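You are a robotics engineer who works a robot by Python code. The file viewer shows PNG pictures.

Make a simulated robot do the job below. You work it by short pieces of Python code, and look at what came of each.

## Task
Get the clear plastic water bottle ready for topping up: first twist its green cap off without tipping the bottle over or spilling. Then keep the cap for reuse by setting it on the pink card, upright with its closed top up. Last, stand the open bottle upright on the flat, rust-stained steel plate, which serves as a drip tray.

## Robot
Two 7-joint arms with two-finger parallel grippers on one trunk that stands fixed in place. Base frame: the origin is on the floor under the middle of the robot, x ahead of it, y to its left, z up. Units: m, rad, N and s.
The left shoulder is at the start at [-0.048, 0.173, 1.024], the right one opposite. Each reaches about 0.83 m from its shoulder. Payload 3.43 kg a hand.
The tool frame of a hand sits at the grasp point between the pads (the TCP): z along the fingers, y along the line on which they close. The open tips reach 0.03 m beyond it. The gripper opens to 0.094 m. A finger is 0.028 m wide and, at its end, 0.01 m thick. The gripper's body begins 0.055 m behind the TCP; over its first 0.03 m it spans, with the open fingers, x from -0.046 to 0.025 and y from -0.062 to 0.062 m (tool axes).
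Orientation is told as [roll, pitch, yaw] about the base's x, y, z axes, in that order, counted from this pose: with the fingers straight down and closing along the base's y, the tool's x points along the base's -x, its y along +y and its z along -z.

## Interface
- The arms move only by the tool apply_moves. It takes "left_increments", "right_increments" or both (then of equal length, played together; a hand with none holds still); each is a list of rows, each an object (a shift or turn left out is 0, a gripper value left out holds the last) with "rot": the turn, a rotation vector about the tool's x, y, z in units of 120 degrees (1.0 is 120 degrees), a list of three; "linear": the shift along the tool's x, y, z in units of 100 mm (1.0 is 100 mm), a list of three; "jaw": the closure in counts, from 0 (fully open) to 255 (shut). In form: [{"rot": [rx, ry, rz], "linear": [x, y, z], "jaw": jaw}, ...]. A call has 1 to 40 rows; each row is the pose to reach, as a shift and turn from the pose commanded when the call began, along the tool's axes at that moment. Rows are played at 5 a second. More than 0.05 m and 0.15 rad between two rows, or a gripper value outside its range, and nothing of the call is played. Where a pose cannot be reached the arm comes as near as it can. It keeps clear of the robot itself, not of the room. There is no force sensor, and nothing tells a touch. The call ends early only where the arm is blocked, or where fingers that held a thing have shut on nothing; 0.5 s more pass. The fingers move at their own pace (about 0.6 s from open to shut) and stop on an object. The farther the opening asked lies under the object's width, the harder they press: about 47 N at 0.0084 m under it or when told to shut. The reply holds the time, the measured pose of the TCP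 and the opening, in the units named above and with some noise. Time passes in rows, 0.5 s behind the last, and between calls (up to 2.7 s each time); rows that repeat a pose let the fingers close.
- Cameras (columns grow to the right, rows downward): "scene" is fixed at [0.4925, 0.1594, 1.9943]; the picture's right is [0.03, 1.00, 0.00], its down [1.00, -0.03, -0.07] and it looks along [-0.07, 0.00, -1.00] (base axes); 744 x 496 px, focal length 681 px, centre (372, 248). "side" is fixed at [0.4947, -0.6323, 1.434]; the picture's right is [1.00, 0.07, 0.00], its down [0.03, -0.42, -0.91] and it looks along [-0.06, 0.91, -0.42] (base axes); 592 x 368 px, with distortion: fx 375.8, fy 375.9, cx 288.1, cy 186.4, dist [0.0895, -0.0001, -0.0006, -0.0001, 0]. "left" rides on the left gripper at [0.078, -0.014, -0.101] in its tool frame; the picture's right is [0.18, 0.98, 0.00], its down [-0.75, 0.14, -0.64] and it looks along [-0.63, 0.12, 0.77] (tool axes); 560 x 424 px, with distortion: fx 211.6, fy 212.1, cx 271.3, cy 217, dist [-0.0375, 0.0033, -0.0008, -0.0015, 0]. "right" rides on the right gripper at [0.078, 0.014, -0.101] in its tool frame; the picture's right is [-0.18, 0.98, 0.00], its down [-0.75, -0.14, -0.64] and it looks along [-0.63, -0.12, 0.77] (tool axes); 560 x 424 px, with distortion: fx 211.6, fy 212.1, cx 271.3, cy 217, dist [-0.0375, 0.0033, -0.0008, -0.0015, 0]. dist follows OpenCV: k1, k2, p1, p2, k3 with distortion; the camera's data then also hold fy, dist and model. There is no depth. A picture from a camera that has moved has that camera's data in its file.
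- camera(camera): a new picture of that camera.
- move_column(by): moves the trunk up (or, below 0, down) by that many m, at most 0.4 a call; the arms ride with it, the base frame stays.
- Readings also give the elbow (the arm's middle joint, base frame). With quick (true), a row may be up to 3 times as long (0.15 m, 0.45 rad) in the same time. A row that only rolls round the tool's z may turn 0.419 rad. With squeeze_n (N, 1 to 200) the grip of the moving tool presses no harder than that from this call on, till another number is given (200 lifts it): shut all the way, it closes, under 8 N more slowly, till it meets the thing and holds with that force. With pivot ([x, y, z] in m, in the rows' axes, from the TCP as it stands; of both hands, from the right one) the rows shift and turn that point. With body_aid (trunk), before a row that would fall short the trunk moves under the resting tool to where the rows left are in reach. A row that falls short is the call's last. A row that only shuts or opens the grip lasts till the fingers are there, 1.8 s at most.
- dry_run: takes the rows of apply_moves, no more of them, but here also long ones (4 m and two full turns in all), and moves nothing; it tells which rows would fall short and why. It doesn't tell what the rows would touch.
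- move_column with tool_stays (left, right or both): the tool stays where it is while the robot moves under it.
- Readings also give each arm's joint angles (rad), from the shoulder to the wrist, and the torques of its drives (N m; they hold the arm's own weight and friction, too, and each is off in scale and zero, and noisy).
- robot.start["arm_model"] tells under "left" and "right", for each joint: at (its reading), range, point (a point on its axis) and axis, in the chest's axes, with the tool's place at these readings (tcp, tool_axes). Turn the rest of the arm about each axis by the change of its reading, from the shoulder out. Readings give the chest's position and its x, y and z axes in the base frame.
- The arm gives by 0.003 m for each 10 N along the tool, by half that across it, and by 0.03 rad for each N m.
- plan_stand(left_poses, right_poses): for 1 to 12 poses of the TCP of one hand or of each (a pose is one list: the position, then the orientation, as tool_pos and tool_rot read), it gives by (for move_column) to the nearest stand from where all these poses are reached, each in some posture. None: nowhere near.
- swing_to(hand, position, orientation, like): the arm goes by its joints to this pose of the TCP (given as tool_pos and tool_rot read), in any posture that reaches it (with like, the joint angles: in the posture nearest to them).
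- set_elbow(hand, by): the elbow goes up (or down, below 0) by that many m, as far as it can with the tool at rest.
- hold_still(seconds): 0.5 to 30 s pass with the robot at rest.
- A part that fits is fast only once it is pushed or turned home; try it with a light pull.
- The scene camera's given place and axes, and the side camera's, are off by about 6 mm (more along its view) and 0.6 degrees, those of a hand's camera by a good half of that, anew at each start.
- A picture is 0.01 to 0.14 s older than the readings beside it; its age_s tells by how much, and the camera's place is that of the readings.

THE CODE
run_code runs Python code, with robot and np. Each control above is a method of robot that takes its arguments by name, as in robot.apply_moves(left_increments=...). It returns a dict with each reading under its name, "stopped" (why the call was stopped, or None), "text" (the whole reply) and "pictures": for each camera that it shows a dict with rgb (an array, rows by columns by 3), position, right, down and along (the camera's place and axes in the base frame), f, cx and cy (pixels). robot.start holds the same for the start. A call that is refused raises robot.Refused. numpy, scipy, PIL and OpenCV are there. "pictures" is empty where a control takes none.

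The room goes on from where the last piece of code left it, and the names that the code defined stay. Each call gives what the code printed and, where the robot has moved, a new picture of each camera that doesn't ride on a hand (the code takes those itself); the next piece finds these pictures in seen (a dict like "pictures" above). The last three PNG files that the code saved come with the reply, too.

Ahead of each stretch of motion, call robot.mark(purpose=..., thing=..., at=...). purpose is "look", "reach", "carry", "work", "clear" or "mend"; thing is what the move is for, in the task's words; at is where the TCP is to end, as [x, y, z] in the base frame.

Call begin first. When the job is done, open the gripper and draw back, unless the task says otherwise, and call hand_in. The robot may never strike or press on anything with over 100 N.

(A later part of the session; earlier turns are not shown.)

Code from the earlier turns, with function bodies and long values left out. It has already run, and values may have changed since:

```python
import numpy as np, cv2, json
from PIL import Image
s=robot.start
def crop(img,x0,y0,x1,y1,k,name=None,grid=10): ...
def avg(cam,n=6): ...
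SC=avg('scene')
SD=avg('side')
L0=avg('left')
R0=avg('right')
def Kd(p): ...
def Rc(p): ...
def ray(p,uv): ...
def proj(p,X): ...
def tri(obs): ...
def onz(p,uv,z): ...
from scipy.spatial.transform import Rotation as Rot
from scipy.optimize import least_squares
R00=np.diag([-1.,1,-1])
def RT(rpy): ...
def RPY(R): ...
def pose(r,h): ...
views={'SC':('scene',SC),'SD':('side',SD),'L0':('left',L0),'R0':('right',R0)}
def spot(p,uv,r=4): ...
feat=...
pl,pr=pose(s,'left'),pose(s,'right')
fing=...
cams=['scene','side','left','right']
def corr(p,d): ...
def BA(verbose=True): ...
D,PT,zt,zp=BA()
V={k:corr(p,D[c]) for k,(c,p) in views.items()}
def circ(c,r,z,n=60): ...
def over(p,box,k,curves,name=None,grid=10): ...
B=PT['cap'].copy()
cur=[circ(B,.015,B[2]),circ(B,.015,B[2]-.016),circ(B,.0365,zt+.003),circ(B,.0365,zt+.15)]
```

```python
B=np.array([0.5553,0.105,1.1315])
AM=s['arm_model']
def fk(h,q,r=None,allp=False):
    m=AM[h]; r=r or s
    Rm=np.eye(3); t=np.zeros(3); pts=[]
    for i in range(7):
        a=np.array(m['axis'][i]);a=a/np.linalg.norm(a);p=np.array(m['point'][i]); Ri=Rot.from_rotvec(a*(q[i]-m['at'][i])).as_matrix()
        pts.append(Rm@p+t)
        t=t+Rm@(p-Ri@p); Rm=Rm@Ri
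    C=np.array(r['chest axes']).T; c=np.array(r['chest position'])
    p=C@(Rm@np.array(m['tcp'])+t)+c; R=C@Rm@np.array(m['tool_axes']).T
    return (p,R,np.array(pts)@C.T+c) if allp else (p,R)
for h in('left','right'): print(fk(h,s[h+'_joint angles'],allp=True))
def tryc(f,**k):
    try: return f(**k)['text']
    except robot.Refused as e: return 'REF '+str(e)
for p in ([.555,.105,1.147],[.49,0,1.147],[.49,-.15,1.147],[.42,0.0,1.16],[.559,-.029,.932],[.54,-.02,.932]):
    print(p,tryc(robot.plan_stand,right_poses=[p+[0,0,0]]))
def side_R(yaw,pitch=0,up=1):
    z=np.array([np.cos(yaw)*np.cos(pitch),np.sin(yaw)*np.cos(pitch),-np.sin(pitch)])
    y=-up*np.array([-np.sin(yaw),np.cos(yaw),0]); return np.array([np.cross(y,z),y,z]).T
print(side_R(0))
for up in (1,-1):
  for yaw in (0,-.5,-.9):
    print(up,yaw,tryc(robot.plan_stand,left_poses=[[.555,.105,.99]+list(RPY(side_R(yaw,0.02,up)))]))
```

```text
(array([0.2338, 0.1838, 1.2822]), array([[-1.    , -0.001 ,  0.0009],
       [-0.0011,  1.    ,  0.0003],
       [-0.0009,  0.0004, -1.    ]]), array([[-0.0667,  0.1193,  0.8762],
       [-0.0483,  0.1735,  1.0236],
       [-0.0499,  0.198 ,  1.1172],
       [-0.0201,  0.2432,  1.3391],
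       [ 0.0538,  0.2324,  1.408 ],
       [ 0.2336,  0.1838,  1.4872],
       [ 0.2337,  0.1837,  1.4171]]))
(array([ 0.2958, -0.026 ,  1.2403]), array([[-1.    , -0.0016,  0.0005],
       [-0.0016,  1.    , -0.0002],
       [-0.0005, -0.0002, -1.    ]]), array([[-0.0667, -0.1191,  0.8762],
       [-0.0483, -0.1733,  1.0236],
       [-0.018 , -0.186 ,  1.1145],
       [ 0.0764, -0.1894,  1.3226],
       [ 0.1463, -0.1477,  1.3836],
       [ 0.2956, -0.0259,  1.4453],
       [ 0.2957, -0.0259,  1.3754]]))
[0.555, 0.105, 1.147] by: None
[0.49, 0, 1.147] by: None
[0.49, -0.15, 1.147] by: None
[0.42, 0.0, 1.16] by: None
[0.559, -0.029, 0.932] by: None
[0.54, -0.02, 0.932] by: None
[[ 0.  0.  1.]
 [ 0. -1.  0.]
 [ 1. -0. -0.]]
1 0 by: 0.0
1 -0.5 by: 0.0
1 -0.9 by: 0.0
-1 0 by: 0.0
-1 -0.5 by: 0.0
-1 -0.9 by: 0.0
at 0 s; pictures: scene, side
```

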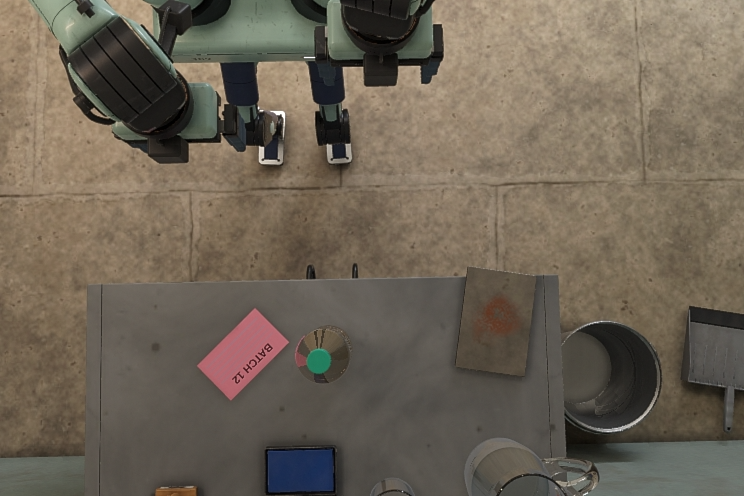

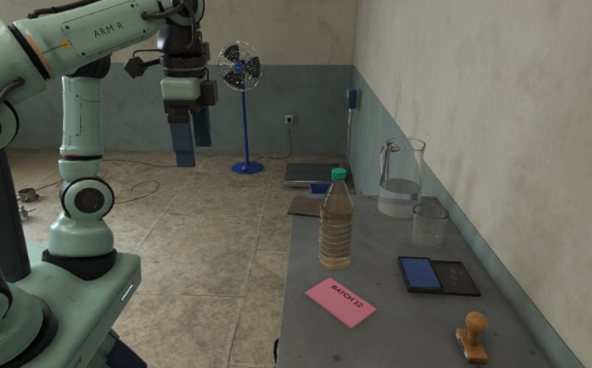

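```python
from scipy.spatial.transform import Slerp
from scipy.interpolate import CubicSpline
def Rz(a): return Rot.from_rotvec([0,0,a]).as_matrix()
def Ry(a): return Rot.from_rotvec([0,a,0]).as_matrix()
def capR(yaw,t): return Rz(yaw)@R00@Ry(t)   # camera side raised
print(capR(np.pi,.2))
for t in (6,8,10,12,15):
    R=capR(np.pi+.23,np.radians(t))
    print(t,[tryc(robot.plan_stand,right_poses=[list(np.array([.559,-.029,z])-R[:,2]*.025)+list(RPY(R))]) for z in (.912,.95)])
CMD={'left':(np.array(s['left_tool_pos']),R00.copy()),'right':(np.array(s['right_tool_pos']),R00.copy())}
def rows(h,poses,jaws=None):
    p0,R0=CMD[h]; out=[]
    for i,(p,R) in enumerate(poses):
        d={'linear':(R0.T@(p-p0)/.1).tolist(),'rot':(Rot.from_matrix(R0.T@R).as_rotvec()/(2*np.pi/3)).tolist()}
        if jaws is not None and jaws[i] is not None: d['jaw']=int(round(jaws[i]))
        out.append(d)
    return out
def ikpath(h,q,poses,r=None):
    q=np.array(q,float); rg=np.array(AM[h]['range']); out=[]
    for p,R in poses:
        for it in range(30):
            def e(q):
                a,b=fk(h,q,r); return np.r_[p-a,.3*Rot.from_matrix(R@b.T).as_rotvec()]
            e0=e(q)
            if np.linalg.norm(e0)<1e-4: break
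            J=np.array([(e0-e(q+1e-5*np.eye(7)[i]))/1e-5 for i in range(7)]).T
            q=np.clip(q+J.T@np.linalg.solve(J@J.T+1e-4*np.eye(6),e0),rg[:,0]+.03,rg[:,1]-.03)
        out.append(np.r_[q,np.linalg.norm(e0)])
    return np.array(out)
def lin(a,b,n,ease=True):
    sl=Slerp([0,1],Rot.from_matrix([a[1],b[1]])); u=np.arange(1,n+1)/n
    if ease: u=u*u*(3-2*u)
    return [(a[0]+(b[0]-a[0])*k,sl(k).as_matrix()) for k in u]
LP=np.radians(12); GH=.122
def Lpose(xy,zb,yaw,back=0):
    R=side_R(yaw,LP,-1); return (np.array([xy[0],xy[1],zb+GH])-R[:,2]*(.005+back),R)
yg=np.radians(-25)
pre=Lpose(B,zt,yg,.085); gr=Lpose(B,zt,yg); W=np.array([.35,-.01]); air=Lpose(W,.84,np.radians(-55))
pl_=Lpose([.517,.369],zp,0)
path=lin(CMD['left'],pre,12,False)+lin(pre,gr,2)+lin(gr,air,5,False)+lin(air,pl_,5,False)
print(ikpath('left',s['left_joint angles'],path).round(2))
print(tryc(robot.dry_run,left_increments=rows('left',path)))
T=np.radians(12)
def Rpose(c,yaw,up=0):
    R=capR(yaw,T); return (np.array(c)+[0,0,up]-R[:,2]*.025,R)
c=np.r_[W,.84+.225]
path=lin(CMD['right'],Rpose(c,-2.1,.04),5,False)+[Rpose(c,y) for y in np.linspace(-2.1,3.6,20)]
print(ikpath('right',s['right_joint angles'],path).round(2))
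print(tryc(robot.dry_run,right_increments=rows('right',path)))
```

```text
[[ 0.9801 -0.      0.1987]
 [-0.     -1.     -0.    ]
 [ 0.1987  0.     -0.9801]]
6 ['by: None', 'by: None']
8 ['by: None', 'by: None']
10 ['by: None', 'by: None']
12 ['by: 0.0', 'by: None']
15 ['by: 0.0', 'by: 0.0']
[[ 0.58 -0.23  0.89  1.38 -0.2   1.77  0.18  0.  ]
 [ 0.55 -0.27  0.8   1.5  -0.16  1.56  0.11  0.  ]
 [ 0.52 -0.31  0.73  1.61 -0.12  1.36  0.05  0.  ]
 [ 0.49 -0.33  0.68  1.73 -0.09  1.15 -0.01  0.  ]
 [ 0.46 -0.33  0.63  1.84 -0.06  0.94 -0.07  0.  ]
 [ 0.43 -0.31  0.58  1.94 -0.03  0.72 -0.14  0.  ]
 [ 0.39 -0.27  0.52  2.03  0.02  0.5  -0.24  0.  ]
 [ 0.29 -0.21  0.41  2.11  0.1   0.27 -0.39  0.  ]
 [-0.24 -0.12 -0.1   2.16  0.36  0.06 -0.75  0.  ]
 [-1.51 -0.18 -1.34  2.2   0.11 -0.15 -0.66  0.  ]
 [-1.94 -0.29 -1.78  2.2  -0.16 -0.34 -0.53  0.  ]
 [-2.08 -0.47 -1.93  2.18 -0.27 -0.47 -0.63  0.  ]
 [-2.22 -0.62 -1.98  2.04 -0.08 -0.45 -0.9   0.01]
 [-2.22 -0.84 -1.89  1.9   0.22 -0.45 -1.37  0.06]
 [-2.22 -0.89 -1.83  2.03  0.18 -0.44 -1.4   0.01]
 [-2.18 -0.92 -1.79  2.15  0.12 -0.42 -1.41  0.  ]
 [-2.14 -0.96 -1.78  2.26  0.07 -0.41 -1.42  0.  ]
 [-2.13 -0.99 -1.78  2.35  0.03 -0.4  -1.44  0.  ]
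 [-2.13 -1.03 -1.8   2.44 -0.02 -0.39 -1.47  0.  ]
 [-1.93 -0.98 -1.7   2.42  0.   -0.39 -1.43  0.  ]
 [-1.78 -0.94 -1.62  2.36  0.03 -0.38 -1.39  0.  ]
 [-1.7  -0.89 -1.59  2.25  0.08 -0.39 -1.36  0.  ]
 [-1.67 -0.85 -1.6   2.11  0.13 -0.41 -1.34  0.  ]
 [-1.72 -0.8  -1.66  1.93  0.21 -0.43 -1.33  0.  ]]
every row is in reach
[[-0.82  0.28 -0.1   1.18 -0.28  1.79  1.07  0.  ]
 [-0.82  0.27 -0.16  1.27 -0.23  1.67  1.46  0.  ]
 [-0.83  0.25 -0.22  1.35 -0.19  1.55  1.85  0.  ]
 [-0.86  0.24 -0.28  1.44 -0.18  1.42  2.24  0.  ]
 [-0.89  0.24 -0.34  1.52 -0.19  1.29  2.65  0.  ]
 [-0.87  0.25 -0.35  1.64 -0.19  1.16  2.65  0.  ]
 [-0.8   0.27 -0.31  1.59 -0.13  1.21  2.31  0.  ]
 [-0.74  0.3  -0.26  1.54 -0.1   1.28  1.98  0.  ]
 [-0.69  0.35 -0.22  1.47 -0.09  1.36  1.68  0.  ]
 [-0.65  0.39 -0.17  1.4  -0.1   1.45  1.39  0.  ]
 [-0.62  0.44 -0.12  1.34 -0.13  1.53  1.12  0.  ]
 [-0.6   0.48 -0.07  1.29 -0.17  1.59  0.85  0.  ]
 [-0.59  0.51 -0.02  1.25 -0.23  1.65  0.59  0.  ]
 [-0.58  0.53  0.03  1.23 -0.3   1.68  0.33  0.  ]
 [-0.58  0.54  0.07  1.24 -0.38  1.7   0.08  0.  ]
 [-0.57  0.53  0.12  1.26 -0.45  1.69 -0.18  0.  ]
 [-0.56  0.52  0.17  1.31 -0.52  1.67 -0.43  0.  ]
 [-0.55  0.49  0.22  1.36 -0.58  1.63 -0.68  0.  ]
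 [-0.52  0.45  0.27  1.43 -0.63  1.58 -0.94  0.  ]
 [-0.49  0.41  0.32  1.5  -0.66  1.51 -1.2   0.  ]
 [-0.44  0.37  0.37  1.56 -0.68  1.44 -1.47  0.  ]
 [-0.39  0.33  0.42  1.61 -0.68  1.37 -1.76  0.  ]
 [-0.32  0.3   0.47  1.65 -0.66  1.3  -2.08  0.  ]
 [-0.25  0.27  0.51  1.68 -0.62  1.25 -2.4   0.  ]
 [-0.18  0.26  0.56  1.68 -0.57  1.21 -2.75  0.  ]]
every row is in reach
at 0 s; pictures: scene, side
```

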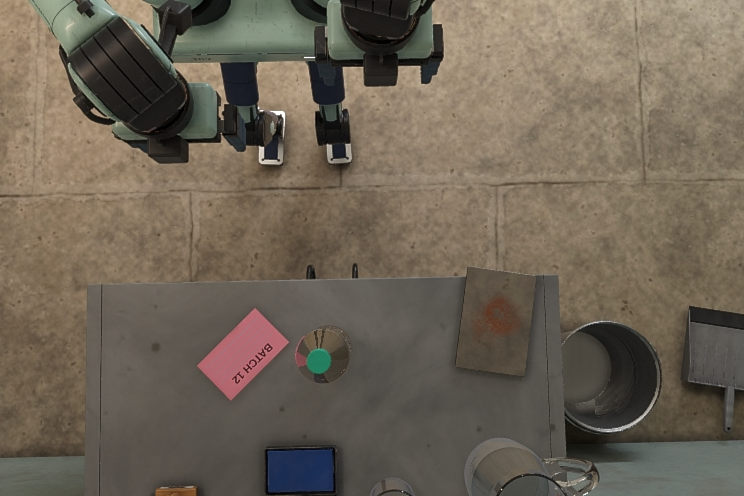

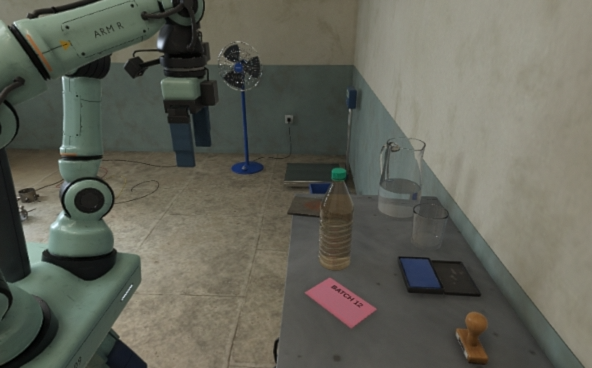

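```python
def jac(h,q,r=None):
    p,R=fk(h,q,r); J=[]
    for i in range(7):
        a,b=fk(h,q+1e-5*np.eye(7)[i],r); J.append(np.r_[a-p,.3*Rot.from_matrix(b@R.T).as_rotvec()]/1e-5)
    return np.array(J).T
def swivel(h,q):
    _,_,P_=fk(h,q,allp=True); S,E,Wr=P_[1],P_[3],P_[5]; a=(Wr-S)/np.linalg.norm(Wr-S)
    u=np.array([0,0,1.])-a*a[2];u/=np.linalg.norm(u); v=np.cross(u,a)
    return np.arctan2((E-S)@v,(E-S)@u)
def iksw(h,q0,P_,sw):
    def e(q):
        a,b=fk(h,q); return np.r_[P_[0]-a,.3*Rot.from_matrix(P_[1]@b.T).as_rotvec(),.1*(swivel(h,q)-sw)]
    o=least_squares(e,q0); return o.x,o.cost
q0=np.array(s['left_joint angles']); print(swivel('left',q0))
for sw in (.2,.5,.8,1.1):
    q=np.array([0,.3,.3,2,0,-.7,0]); print('sw',sw)
    for n,P_ in (('pre',pre),('gr',gr),('air',air),('pl',pl_)):
        q,cst=iksw('left',q,P_,sw); print(n,q.round(2),round(cst,6),np.linalg.svd(jac('left',q))[1][-1].round(3),fk('left',q,allp=True)[2][3])
```

```text
0.4620266373465129
sw 0.2
pre [-0.48  0.25 -0.59  2.18 -0.74 -0.77  0.23] 0.0 0.083 [0.0933 0.2474 1.3059]
gr [-0.31  0.46 -0.34  1.89 -0.66 -0.68  0.23] 0.0 0.081 [0.1536 0.2282 1.2715]
air [-0.42  0.42 -0.39  2.44 -0.96 -1.08  0.05] 0.0 0.103 [0.1395 0.2185 1.2842]
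pl [ 0.21  0.28 -0.23  1.93 -0.68 -0.69  0.24] 0.0 0.078 [0.1019 0.308  1.2777]
sw 0.5
pre [ 0.59  0.25  0.61  2.18 -0.59 -0.6  -0.11] 0.0 0.067 [0.0866 0.3194 1.2799]
gr [ 0.22  0.46  0.32  1.89 -0.52 -0.54 -0.14] 0.0 0.071 [0.1532 0.2929 1.248 ]
air [ 0.25  0.42  0.36  2.44 -0.92 -0.85 -0.16] 0.0 0.083 [0.1419 0.2964 1.2558]
pl [ 0.99  0.34  0.7   1.93 -0.54 -0.54 -0.13] 0.0 0.067 [0.0731 0.367  1.2539]
sw 0.8
pre [ 1.05  0.46  1.2   2.18 -0.29 -0.48 -0.6 ] 0.0 0.081 [0.0851 0.3811 1.2341]
gr [ 0.61  0.59  0.85  1.89 -0.24 -0.45 -0.64] 0.0 0.083 [0.155  0.3479 1.2065]
air [ 0.71  0.58  0.89  2.44 -0.79 -0.63 -0.44] 0.0 0.071 [0.1423 0.3625 1.2057]
pl [ 1.32  0.53  1.18  1.93 -0.25 -0.44 -0.63] 0.0 0.088 [0.0509 0.4183 1.2119]
sw 1.1
pre [ 1.16  0.71  1.45  2.18  0.14 -0.46 -1.21] 0.0 0.123 [0.0888 0.4269 1.1725]
gr [ 0.8   0.79  1.19  1.89  0.14 -0.43 -1.24] 0.0 0.107 [0.159  0.3881 1.1508]
air [ 0.93  0.82  1.18  2.44 -0.47 -0.45 -0.9 ] 0.0 0.09 [0.1406 0.4109 1.1384]
pl [ 1.42  0.76  1.45  1.93  0.15 -0.43 -1.24] 0.0 0.115 [0.0374 0.4572 1.1555]
at 0 s; pictures: none, as the robot has not moved
```

```python
qpre,_=iksw('left',np.array([1.14,.62,1.38,2.18,0,-.45,-1]),pre,1.0); print(qpre,pre[0],RPY(pre[1]))
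for u in np.linspace(0,1,11):
    p,R=fk('left',q0+(qpre-q0)*u); print(round(u,1),p,p+R@[0,.057,.03],p+R@[0,-.057,.03],p+R@[.105,-.014,-.11])
print(gr[0]+gr[1]@[.105,-.014,-.11],gr[0]+gr[1]@[.095,-.014,-.085])
# camera housing extents from the side picture
for uv in [(133,78),(123.5,68),(138,56),(218,100),(215,105)]:
    o,v=ray(V['SD'],uv); X=o+v*(-.02-o[1])/v[1]; print(uv,pr[1].T@(X-pr[0]))
```

```text
[ 1.1377  0.6257  1.38    2.1756 -0.0109 -0.4495 -1.0032] [0.4755 0.1422 1.0415] [ 0.     -1.3614 -0.4363]
0.0 [0.2338 0.1838 1.2822] [0.2338 0.2408 1.2522] [0.2339 0.1268 1.2522] [0.1287 0.1697 1.3921]
0.1 [0.2884 0.1705 1.239 ] [0.2995 0.2236 1.2042] [0.2818 0.1114 1.2142] [0.1745 0.1833 1.3399]
0.2 [0.3344 0.1553 1.1972] [0.3557 0.2026 1.159 ] [0.3221 0.0952 1.1775] [0.2146 0.1928 1.2843]
0.3 [0.3724 0.1393 1.1591] [0.4028 0.18   1.1194] [0.3557 0.0791 1.1438] [0.2489 0.1976 1.2276]
0.4 [0.4033 0.1245 1.1263] [0.4416 0.1587 1.0874] [0.3837 0.0642 1.1144] [0.2776 0.1978 1.1725]
0.5 [0.4281 0.1124 1.0995] [0.473  0.1415 1.0635] [0.4074 0.0521 1.0902] [0.3011 0.1943 1.1214]
0.6 [0.4476 0.1049 1.0789] [0.4976 0.131  1.0477] [0.4275 0.0441 1.0712] [0.32   0.1886 1.076 ]
0.7 [0.4622 0.1033 1.0639] [0.5156 0.1291 1.0388] [0.4448 0.0417 1.0572] [0.3346 0.1829 1.0373]
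0.8 [0.472  0.1089 1.0536] [0.5269 0.137  1.035 ] [0.4593 0.046  1.0473] [0.3451 0.1791 1.0057]
0.9 [0.4766 0.1219 1.0466] [0.5307 0.1548 1.0345] [0.4707 0.058  1.0404] [0.3513 0.1791 0.9808]
1.0 [0.4755 0.1422 1.0415] [0.5262 0.1815 1.0353] [0.478  0.0781 1.0353] [0.3523 0.1842 0.9617]
[0.4277 0.1491 0.944 ] [0.4517 0.1379 0.9486]
(133, 78) [ 0.0878  0.0059 -0.0965]
(123.5, 68) [ 0.0998  0.0059 -0.1114]
(138, 56) [ 0.0732  0.0059 -0.1297]
(218, 100) [-0.046   0.006  -0.0637]
(215, 105) [-0.0402  0.006  -0.0555]
at 0 s; pictures: none, as the robot has not moved
```

```python
pre=Lpose(B,zt,yg,.125)
qpre,_=iksw('left',qpre,pre,1.0); print(qpre)
m=1;m2=1
for u in np.linspace(0,1,41):
    p,R=fk('left',q0+(qpre-q0)*u)
    for y in(-.057,-.047,.047,.057):
        for x in(-.014,.014): m=min(m,np.linalg.norm((p+R@[x,y,.03])[:2]-B[:2])-.036)
print('clearance',m)
assert m>.03
robot.mark(purpose='reach',thing='clear plastic water bottle',at=gr[0].tolist())
r=robot.swing_to(hand='left',position=pre[0].tolist(),orientation=RPY(pre[1]).tolist(),like=qpre.tolist())
print(r['text']); CMD['left']=pre; print(pre[0],RPY(pre[1]))
L1=avg('left'); VL1=corr(L1,D['left'])
cur=[circ(B,.036,zt+z) for z in(.003,.11,.15)]
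over(VL1,(120,0,420,300),4,cur,'o1.png',grid=20);
```

```text
[ 1.3588  0.6012  1.5533  2.2883 -0.0348 -0.4336 -0.9724]
clearance 0.027949914154055587
Traceback (most recent call last):
  File "code12", line 10, in <module>
    assert m>.03
           ^^^^^
AssertionError
at 0 s; pictures: none, as the robot has not moved
```

```python
robot.mark(purpose='reach',thing='clear plastic water bottle',at=gr[0].tolist())
r=robot.swing_to(hand='left',position=pre[0].tolist(),orientation=RPY(pre[1]).tolist(),like=qpre.tolist())
print(r['text']); CMD['left']=pre; print(pre[0],RPY(pre[1]))
L1=avg('left'); VL1=corr(L1,D['left'])
cur=[circ(B,.036,zt+z) for z in(.11,.15)]
over(VL1,(120,0,420,300),4,cur,'o1.png',grid=20);
```

```text
time: 3.7
left_tool_pos: [0.4406, 0.1589, 1.0495]
left_tool_rot: [-0.015, -1.36, -0.427]
left_opening: 0.0939
left_joint angles: [1.361, 0.616, 1.557, 2.29, -0.028, -0.428, -0.991]
left_joint torques: [-1.97, -8.58, 6.81, -2.79, -0.47, -0.7, 0.08]
left_elbow: [0.0462, 0.4275, 1.2008]
right_tool_pos: [0.2961, -0.0259, 1.2408]
right_tool_rot: [0.0, -0.001, -0.001]
right_opening: 0.0939
right_joint angles: [-0.824, 0.29, -0.04, 1.119, -0.339, 1.878, 0.684]
right_joint torques: [-3.64, -8.31, 1.51, -5.7, 0.1, -0.05, 0.11]
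right_elbow: [0.0748, -0.1899, 1.3235]
trunk travel left (down, up): [-0.299, 0.036]
chest position: [-0.0778, 0.0001, 1.0278]
chest axes: [[0.9924, 0.0, -0.1234], [0.0, 1.0, 0.0], [0.1234, 0.0, 0.9924]]
[0.4401 0.1587 1.0498] [ 0.     -1.3614 -0.4363]
at 4 s; pictures: scene, side, o1.png
```

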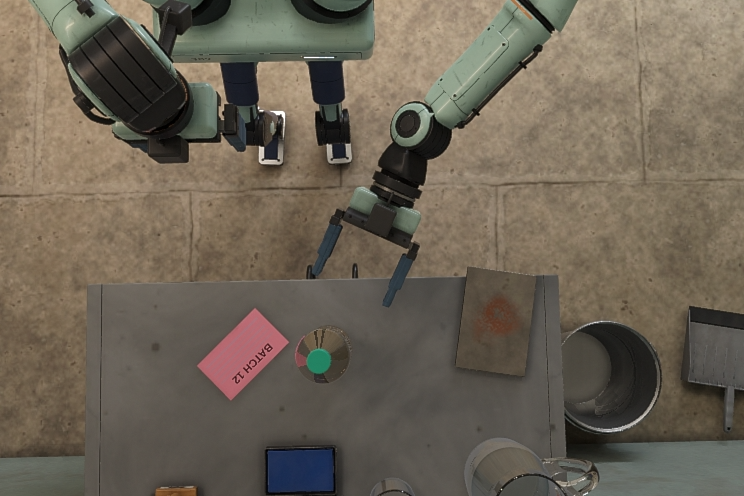

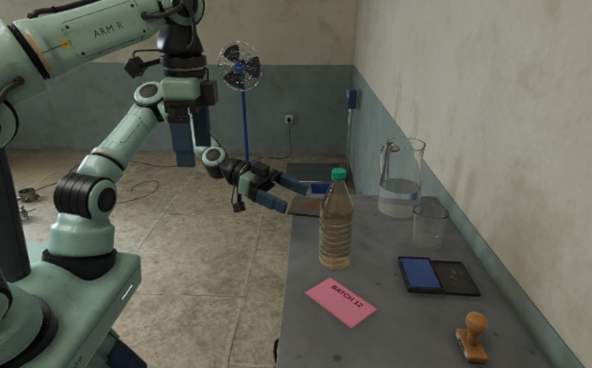

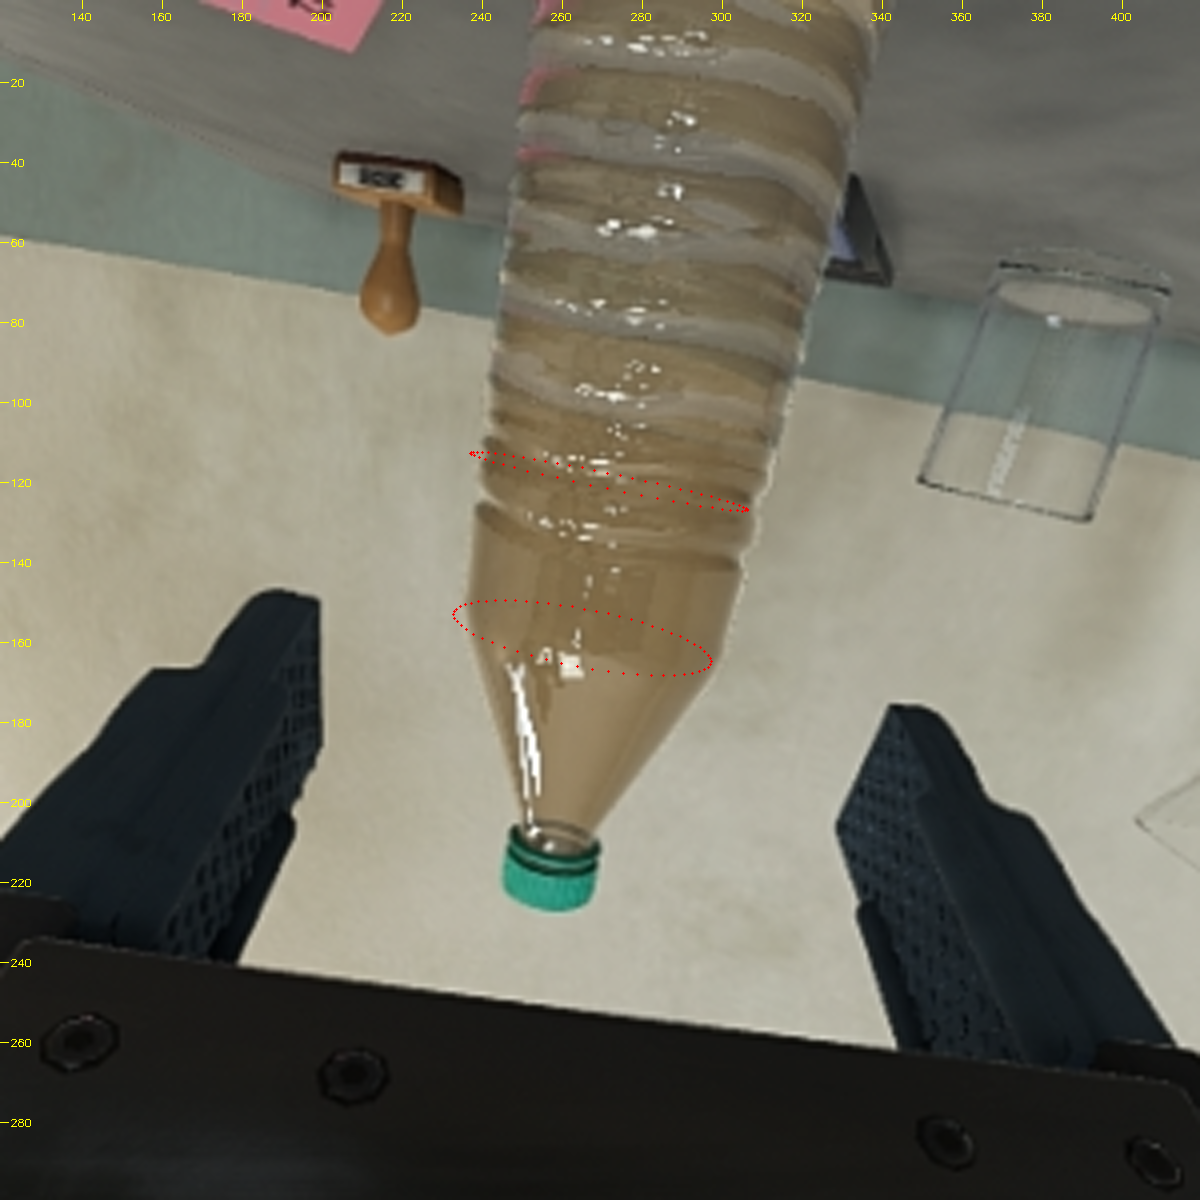

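```python
SC1=avg('scene');SD1=avg('side'); pl1=pose(r,'left')
def tips(P_,op=.094):
    p,R=P_; return np.array([p+R@[x,sy*(op/2+t),.03] for x in(-.0137,.0137) for sy in(-1,1) for t in(0,.01)])
cur=[circ(B,.015,B[2]),circ(B,.015,B[2]-.016)]
over(VL1,(225,185,290,240),14,cur,'o1.png');
over(corr(SC1,D['scene']),(300,240,410,315),9,[tips(pl1)],'o2.png');
over(corr(SD1,D['side']),(250,165,355,225),10,[tips(pl1)]+cur,'o3.png');
print(proj(VL1,PT['c3']))
```

```text
[[204.1917  10.1656]]
at 4 s; pictures: o1.png, o2.png, o3.png
```

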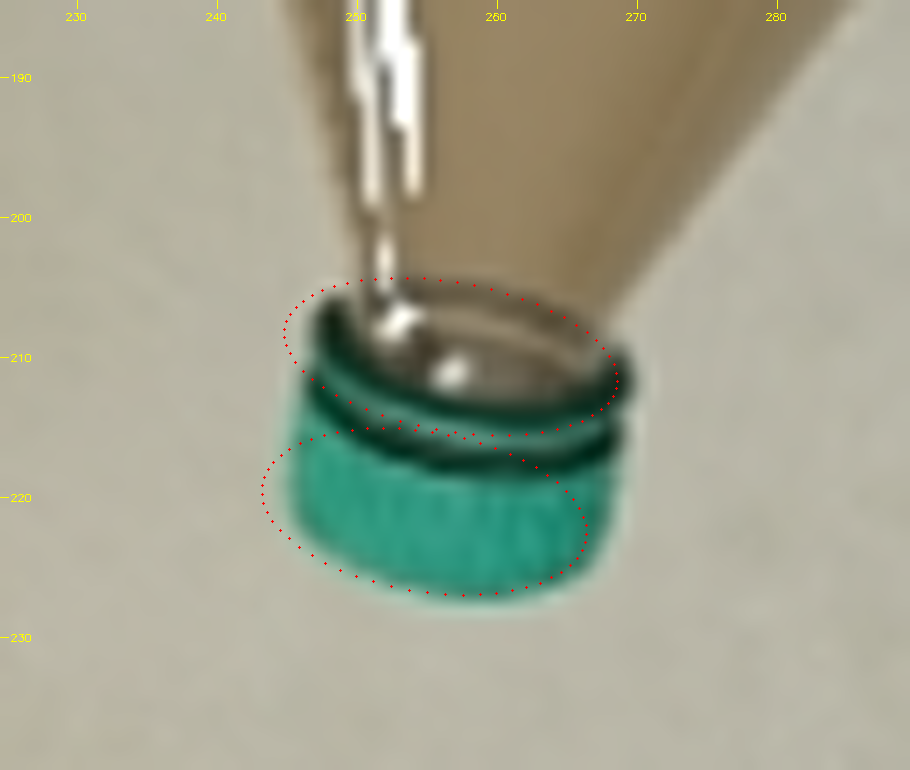

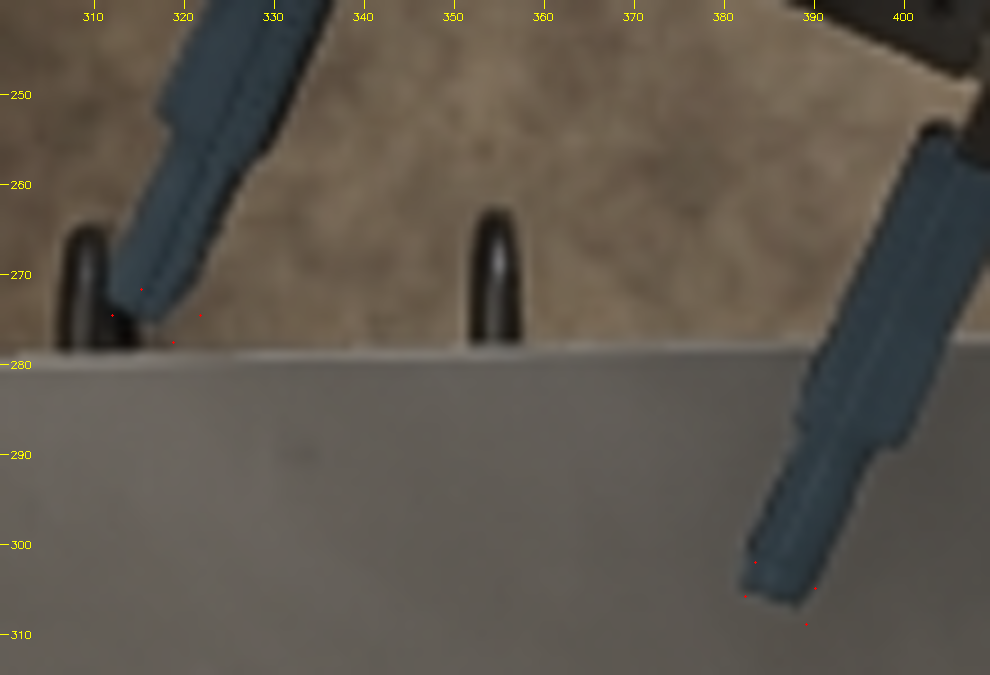

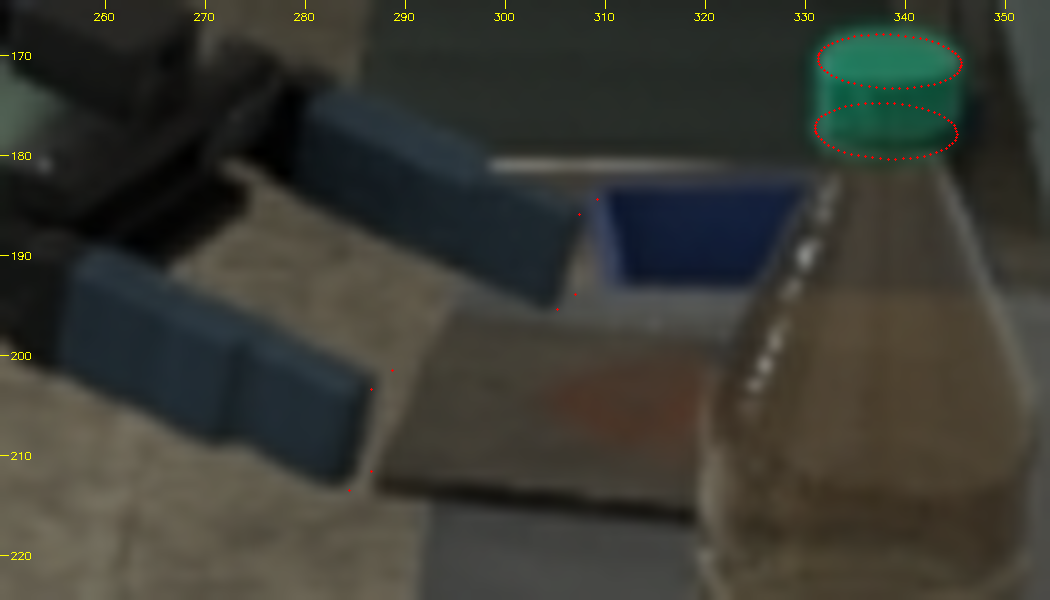

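```python
views['L1']=('left',L1)
feat['c3'][1]['L1']=(207.5,12.8)
feat['cap'][1]['L1']=(256.5,221.3)
feat['cap'][1]['SD']=(338.5,170.4)
fing+= [('SC',pl1,-1,-.047,(317.3,276.3),.7),('SC',pl1,-1,.047,(381.3,305.2),.7),
 ('SD',pl1,-1,-.047,(287.6,201.9),.7),('SD',pl1,-1,.047,(307.8,185.3),1.),('SD',pl1,1,.047,(304.8,195.7),.7)]
def BA(verbose=True):
    names=list(feat); hv=[k for k,(c,p) in views.items() if c in('left','right')]
    X0=[tri([(views[v][1],uv) for v,uv in feat[n][1].items()])[0] for n in names]
    N=28+3*len(names)
    x0=np.r_[np.zeros(24),0.9,0.906,0.013,0.03,np.ravel(X0),np.zeros(6*len(hv))]
    def res(x,show=False):
        D={c:x[6*i:6*i+6] for i,c in enumerate(cams)}; V={k:corr(p,D[c]) for k,(c,p) in views.items()}
        V2=dict(V); r=[]
        for i,k in enumerate(hv):
            d=x[N+6*i:N+6*i+6]; V2[k]=corr(V[k],d); r+=list(d/np.array([.0007]*3+[.002]*3))
        for c in cams:
            k=1 if c in('scene','side') else .55
            r+=list(D[c]/(k*np.array([.005,.005,.01,.009,.009,.009])))
        r+=[(x[26]-.0135)/.001,(x[27]-.0295)/.001]
        for i,n in enumerate(names):
            X=x[28+3*i:31+3*i]; pln,ob=feat[n]
            if pln: r.append((X[2]-x[24 if pln=='t' else 25])/.0005)
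            for v,uv in ob.items():
                e=proj(V2[v],X)[0]-uv; r+=list(e/.5)
                if show and np.abs(e).max()>.7: print(n,v,e)
        for v,(p,R),sx,y,uv,sg in fing:
            e=proj(V[v],p+R@[sx*x[26],y,x[27]])[0]-uv; r+=list(e/sg)
            if show and np.abs(e).max()>.7: print('f',v,sx,y,e)
        return np.array(r)
    o=least_squares(res,x0,x_scale=.01,loss='soft_l1',f_scale=2); x=o.x; res(x,verbose)
    C=np.sqrt(np.diag(np.linalg.inv(o.jac.T@o.jac)))
    D={c:x[6*i:6*i+6] for i,c in enumerate(cams)}
    PT={n:x[28+3*i:31+3*i] for i,n in enumerate(names)}
    if verbose:
        print('cost',o.cost); 
        for c in cams: print(c,D[c])
        print('planes',x[24:28],C[24:28])
        for i,n in enumerate(names): print(n,PT[n],C[28+3*i:31+3*i])
    return D,PT,x[24],x[25]
D,PT,zt,zp=BA()
print(np.linalg.norm(PT['c1']-PT['c2']),np.linalg.norm(PT['c3']-PT['c2']))
```

```text
f R0 -1 0.047 [-0.4424 -0.8205]
f L0 -1 -0.047 [0.7754 0.5074]
f L0 -1 0.047 [-0.93    0.3672]
f SC -1 0.052 [-0.7071  0.3679]
f SC -1 -0.052 [ 0.7215 -0.2157]
f SC -1 0.052 [-1.1858 -0.0267]
f SC -1 -0.047 [0.8601 0.2667]
f SD -1 0.047 [-0.7752  0.9996]
cost 25.884164483947412
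scene [ 0.0055 -0.0035  0.0131  0.0107  0.0103 -0.0092]
side [ 0.0019 -0.0006 -0.0061  0.0013  0.0001  0.0063]
left [ 0.0005  0.0034  0.0046 -0.0004  0.0038 -0.0027]
right [-0.0011 -0.0036  0.     -0.001   0.0047  0.0034]
planes [0.9011 0.9071 0.0137 0.0292] [0.0014 0.0016 0.0003 0.0007]
c1 [ 0.4883 -0.0079  0.9012] [0.0011 0.0011 0.0014]
c2 [0.5436 0.0454 0.9013] [0.0012 0.001  0.0014]
c3 [ 0.6327 -0.0467  0.9015] [0.0013 0.0011 0.0014]
c4 [ 0.5771 -0.1002  0.9011] [0.0013 0.0012 0.0014]
s1 [ 0.5467 -0.1648  0.9008] [0.0013 0.0013 0.0014]
s2 [0.6472 0.0321 0.901 ] [0.0013 0.0011 0.0014]
s3 [0.6852 0.3386 0.9011] [0.0016 0.0014 0.0015]
s4 [0.6849 0.4538 0.9011] [0.0018 0.0017 0.0015]
tc [0.4474 0.4728 0.9009] [0.0015 0.0018 0.0014]
p1 [0.4301 0.3295 0.9068] [0.0012 0.0013 0.0017]
p2 [0.4471 0.4375 0.9071] [0.0014 0.0017 0.0017]
p3 [0.6047 0.4124 0.9072] [0.0016 0.0015 0.0017]
p4 [0.5872 0.3048 0.9071] [0.0015 0.0013 0.0017]
cap [0.5564 0.1065 1.1325] [0.0009 0.0008 0.0011]
0.07671278659586073 0.12821286931133388
at 4 s; pictures: none, as the robot has not moved
```

```python
B=np.array([.5564,.1067,1.1325])
def go(L=None,R=None,jl=None,jr=None,show=True,**k):
    a={}
    if L: a['left_increments']=rows('left',L,jl)
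    if R: a['right_increments']=rows('right',R,jr)
    r=robot.apply_moves(**a,**k)
    if r['stopped']: print('STOPPED',r['stopped'])
    for h,Ps in(('left',L),('right',R)):
        if Ps: CMD[h]=pose(r,h) if r['stopped'] else Ps[-1]
    if show: rep(r)
    return r
def rep(r):
    print('t',r['time'],'chest',r['chest position'])
    for h in('left','right'):
        p,R=pose(r,h); print(h,p,'err mm',((p-CMD[h][0])*1e3).round(1),'rot',Rot.from_matrix(R@CMD[h][1].T).as_rotvec().round(3),'open',r[h+'_opening'],'\n  q',r[h+'_joint angles'],'tau',r[h+'_joint torques'])
gr=Lpose(B,zt,yg)
path=lin(CMD['left'],gr,7)+[gr,gr]
print(tryc(robot.dry_run,left_increments=rows('left',path)))
robot.mark(purpose='reach',thing='clear plastic water bottle',at=gr[0].tolist())
r=go(L=path,jl=[0]*8+[255],squeeze_n=32)
print(r['text'])
rg=r
L2=avg('left');SD2=avg('side');SC2=avg('scene')
cur=[circ(B,.015,B[2]),circ(B,.036,zt)]
crop(L2['rgb'],0,0,560,424,2,'o1.png',grid=40)
over(corr(SC2,D['scene']),(270,280,390,400),7,cur,'o2.png');
over(corr(SD2,D['side']),(250,160,375,280),7,cur,'o3.png');
```

```text
every row is in reach
t 6.6 chest [-0.0782, -0.0001, 1.0271]
left [0.5534 0.1076 1.0238] err mm [ 1.4 -1.2 -0.3] rot [-0.002 -0.001 -0.004] open 0.075 
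  q [0.78, 0.759, 1.134, 1.888, 0.061, -0.419, -1.122] tau [-3.0, -13.48, 7.74, -3.48, -0.45, -0.61, 0.01]
right [ 0.296  -0.0262  1.2409] err mm [ 0.  -0.2  0. ] rot [-0.    -0.001 -0.001] open 0.0939 
  q [-0.826, 0.291, -0.04, 1.114, -0.34, 1.881, 0.682] tau [-3.84, -7.91, 1.57, -5.93, 0.08, 0.01, 0.07]
time: 6.6
left_tool_pos: [0.5534, 0.1076, 1.0238]
left_tool_rot: [-0.005, -1.363, -0.435]
left_opening: 0.075
left_joint angles: [0.78, 0.759, 1.134, 1.888, 0.061, -0.419, -1.122]
left_joint torques: [-3.0, -13.48, 7.74, -3.48, -0.45, -0.61, 0.01]
left_elbow: [0.161, 0.3834, 1.1613]
right_tool_pos: [0.296, -0.0262, 1.2409]
right_tool_rot: [0.0, -0.001, -0.001]
right_opening: 0.0939
right_joint angles: [-0.826, 0.291, -0.04, 1.114, -0.34, 1.881, 0.682]
right_joint torques: [-3.84, -7.91, 1.57, -5.93, 0.08, 0.01, 0.07]
right_elbow: [0.0775, -0.189, 1.3216]
left joints allow a turn about the tool's z of: [5.061, -6.109]
trunk travel left (down, up): [-0.299, 0.036]
chest position: [-0.0782, -0.0001, 1.0271]
chest axes: [[0.9923, 0.0, -0.1242], [0.0, 1.0, 0.0002], [0.1242, -0.0002, 0.9923]]
at 7 s; pictures: scene, side, o1.png, o2.png, o3.png
```

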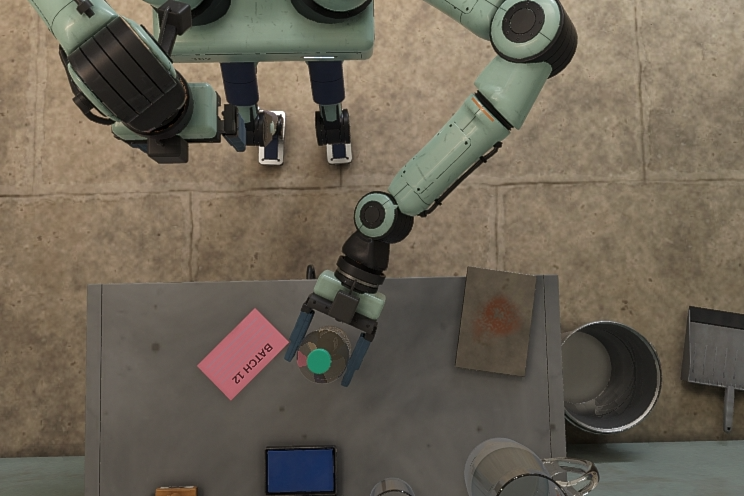

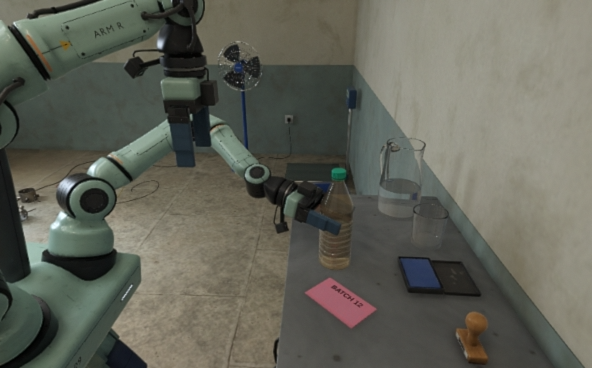

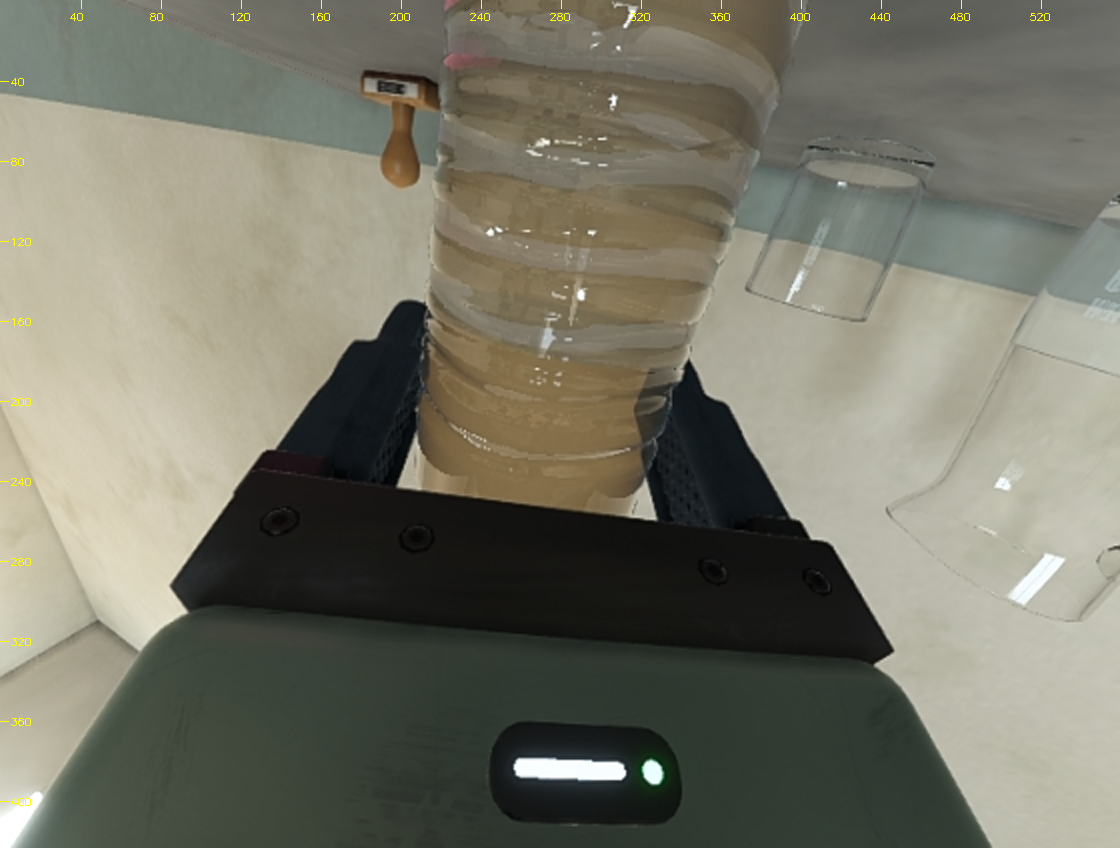

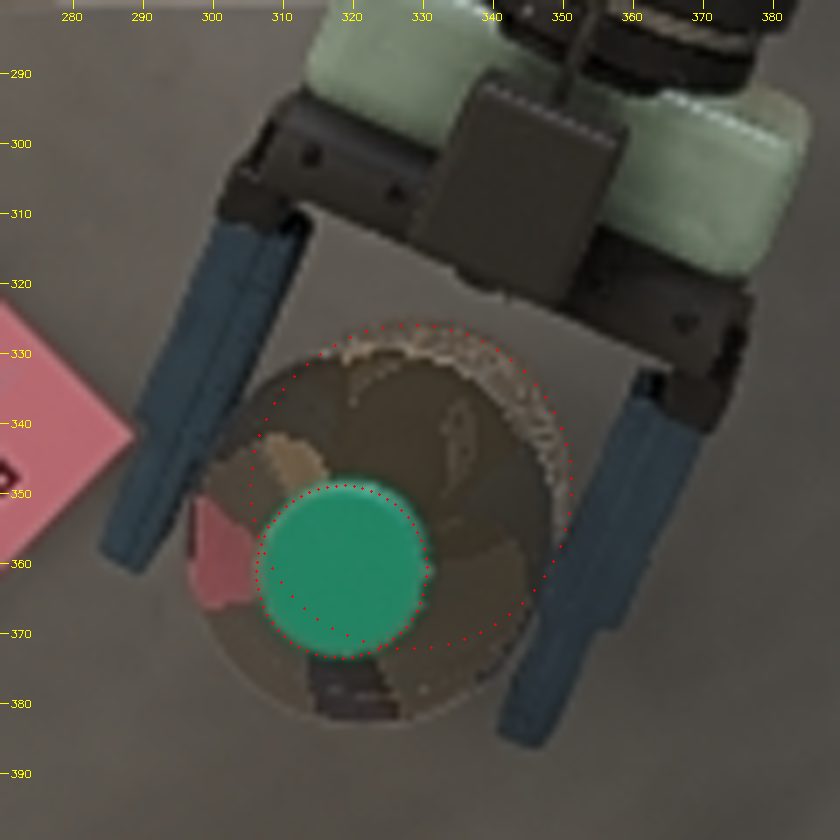

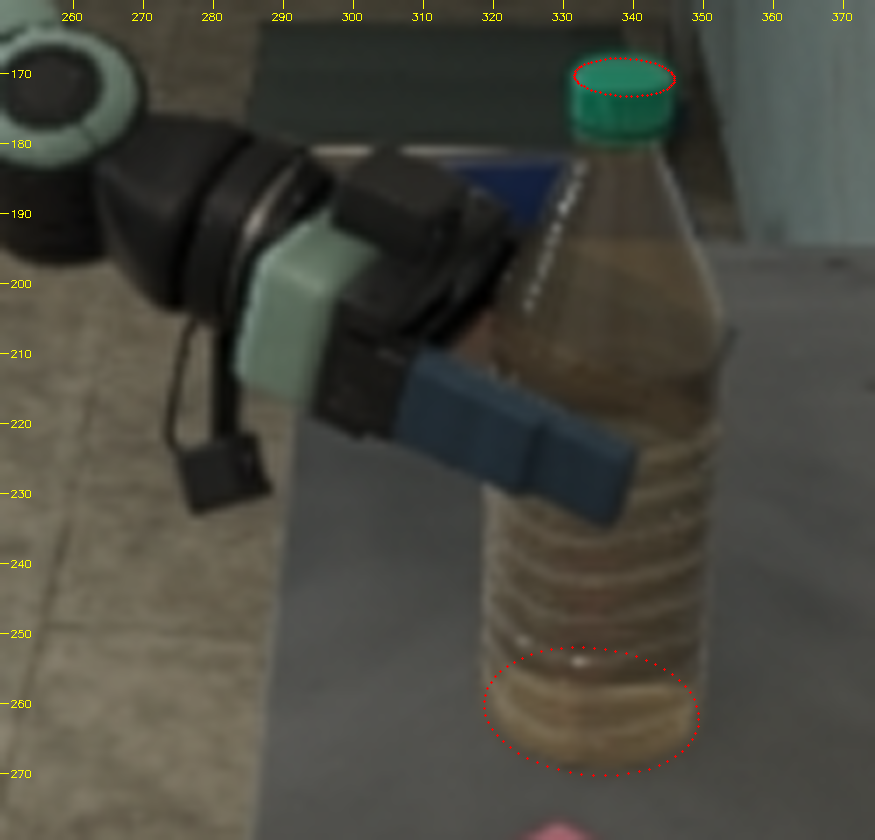

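```python
pg,Rg=pose(rg,'left')
capL=Rg.T@(B-pg); botL=Rg.T@(np.r_[B[:2],zt]-pg); print(capL,botL)
T=np.radians(13); W=np.array([.34,0.0]); ZB=.858; ya=np.radians(-52)
def trap(n,a=.25):
    t=np.linspace(0,1,2001); v=np.minimum(1,np.minimum(t,1-t)/a); c=np.cumsum(v); c=(c-c[0])/(c[-1]-c[0])
    return np.interp(np.arange(1,n+1)/n,t,c)
def ss(u,a,b):
    x=np.clip((u-a)/(b-a),0,1); return x*x*(3-2*x)
n=21; tt=np.arange(1,n+1)/n
Lp=[];bots=[]
for u in tt:
    k=ss(u,.08,.85); xy=B[:2]+(W-B[:2])*k; zb=zt+.022*ss(u,0,.22)+(ZB-zt-.022)*ss(u,.58,1)
    Lp.append(Lpose(xy,zb,yg+(ya-yg)*k)); bots.append(np.r_[xy,zb])
H=B[2]-zt; Y0=-2.25
TL=.0292
def Rcap(top,yaw,depth):
    # finger-end centre 'depth' under the cap's top; the cap's axis crosses the pad centre line at mid depth
    R=capR(yaw,T); d=max(depth,.008)
    c=np.array(top)+[0,0,-depth+d/2]
    return (c-R[:,2]*(TL-d/2/np.cos(T)),R)
top=np.r_[W,ZB+H]; preR=Rcap(top,Y0,-.02)
Rp=[]
for u,k in zip(tt,trap(n,.22)):
    p=CMD['right'][0].copy(); p[:2]+=(preR[0][:2]-p[:2])*ss(u,.1,.9); p[2]+=(preR[0][2]-p[2])*ss(u,.5,1)
    Rp.append((p,capR(Y0*k,T*k)))
for b,(p,R) in zip(bots,Rp): print(b,'edge gap %.3f'%(.448-b[0]-.037),'tip over cap %.3f'%((p+R[:,2]*.03)[2]-b[2]-H))
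print(tryc(robot.dry_run,left_increments=rows('left',Lp),right_increments=rows('right',Rp)))
CARD=np.array([.553,-.026,zt]); print(np.mean([PT['c%d'%i] for i in (1,2,3,4)],0))
tw=[Rcap(top,y,.008) for y in np.linspace(Y0,3.7,16)]+[Rcap(top+[0,0,.03],3.7,.008),Rcap(top+[.08,-.03,0],3.5,.008),Rcap(CARD+[-.01,0,.06],3.38,.008),Rcap(CARD+[0,0,.013],3.38,.008)]
a=Lp[2::3]; b=Rp[2::3]
print(tryc(robot.dry_run,left_increments=rows('left',a+[a[-1]]*len(tw)),right_increments=rows('right',b+tw)))
```

```text
[-0.107   0.0004 -0.0194] [0.1194 0.0006 0.0283]
[0.5564 0.1067 0.9037] edge gap -0.145 tip over cap 0.076
[0.5561 0.1066 0.9099] edge gap -0.145 tip over cap 0.070
[0.5523 0.1047 0.9169] edge gap -0.141 tip over cap 0.063
[0.5443 0.1007 0.922 ] edge gap -0.133 tip over cap 0.057
[0.5328 0.0951 0.9231] edge gap -0.122 tip over cap 0.056
[0.5183 0.0879 0.9231] edge gap -0.107 tip over cap 0.056
[0.5015 0.0797 0.9231] edge gap -0.091 tip over cap 0.056
[0.4831 0.0705 0.9231] edge gap -0.072 tip over cap 0.056
[0.4635 0.0609 0.9231] edge gap -0.053 tip over cap 0.057
[0.4435 0.051  0.9231] edge gap -0.032 tip over cap 0.057
[0.4236 0.0412 0.9231] edge gap -0.013 tip over cap 0.056
[0.4045 0.0318 0.9231] edge gap 0.007 tip over cap 0.051
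[0.3867 0.023  0.9215] edge gap 0.024 tip over cap 0.044
[0.371  0.0153 0.9159] edge gap 0.040 tip over cap 0.037
[0.3578 0.0088 0.9074] edge gap 0.053 tip over cap 0.032
[0.3478 0.0039 0.897 ] edge gap 0.063 tip over cap 0.028
[0.3417 0.0009 0.886 ] edge gap 0.069 tip over cap 0.025
[0.34   0.     0.8755] edge gap 0.071 tip over cap 0.022
[0.34   0.     0.8665] edge gap 0.071 tip over cap 0.020
[0.34   0.     0.8603] edge gap 0.071 tip over cap 0.020
[0.34  0.    0.858] edge gap 0.071 tip over cap 0.019
every row is in reach
[ 0.5604 -0.0273  0.9013]
right hand would fall short: row 22 (row 22: the arm would meet the robot's body; short by 0.0 m and 0.122 rad; another posture of the arm reaches the last pose; with body_aid the robot looks for a place from which the rows are in reach)
at 7 s; pictures: scene, side
```

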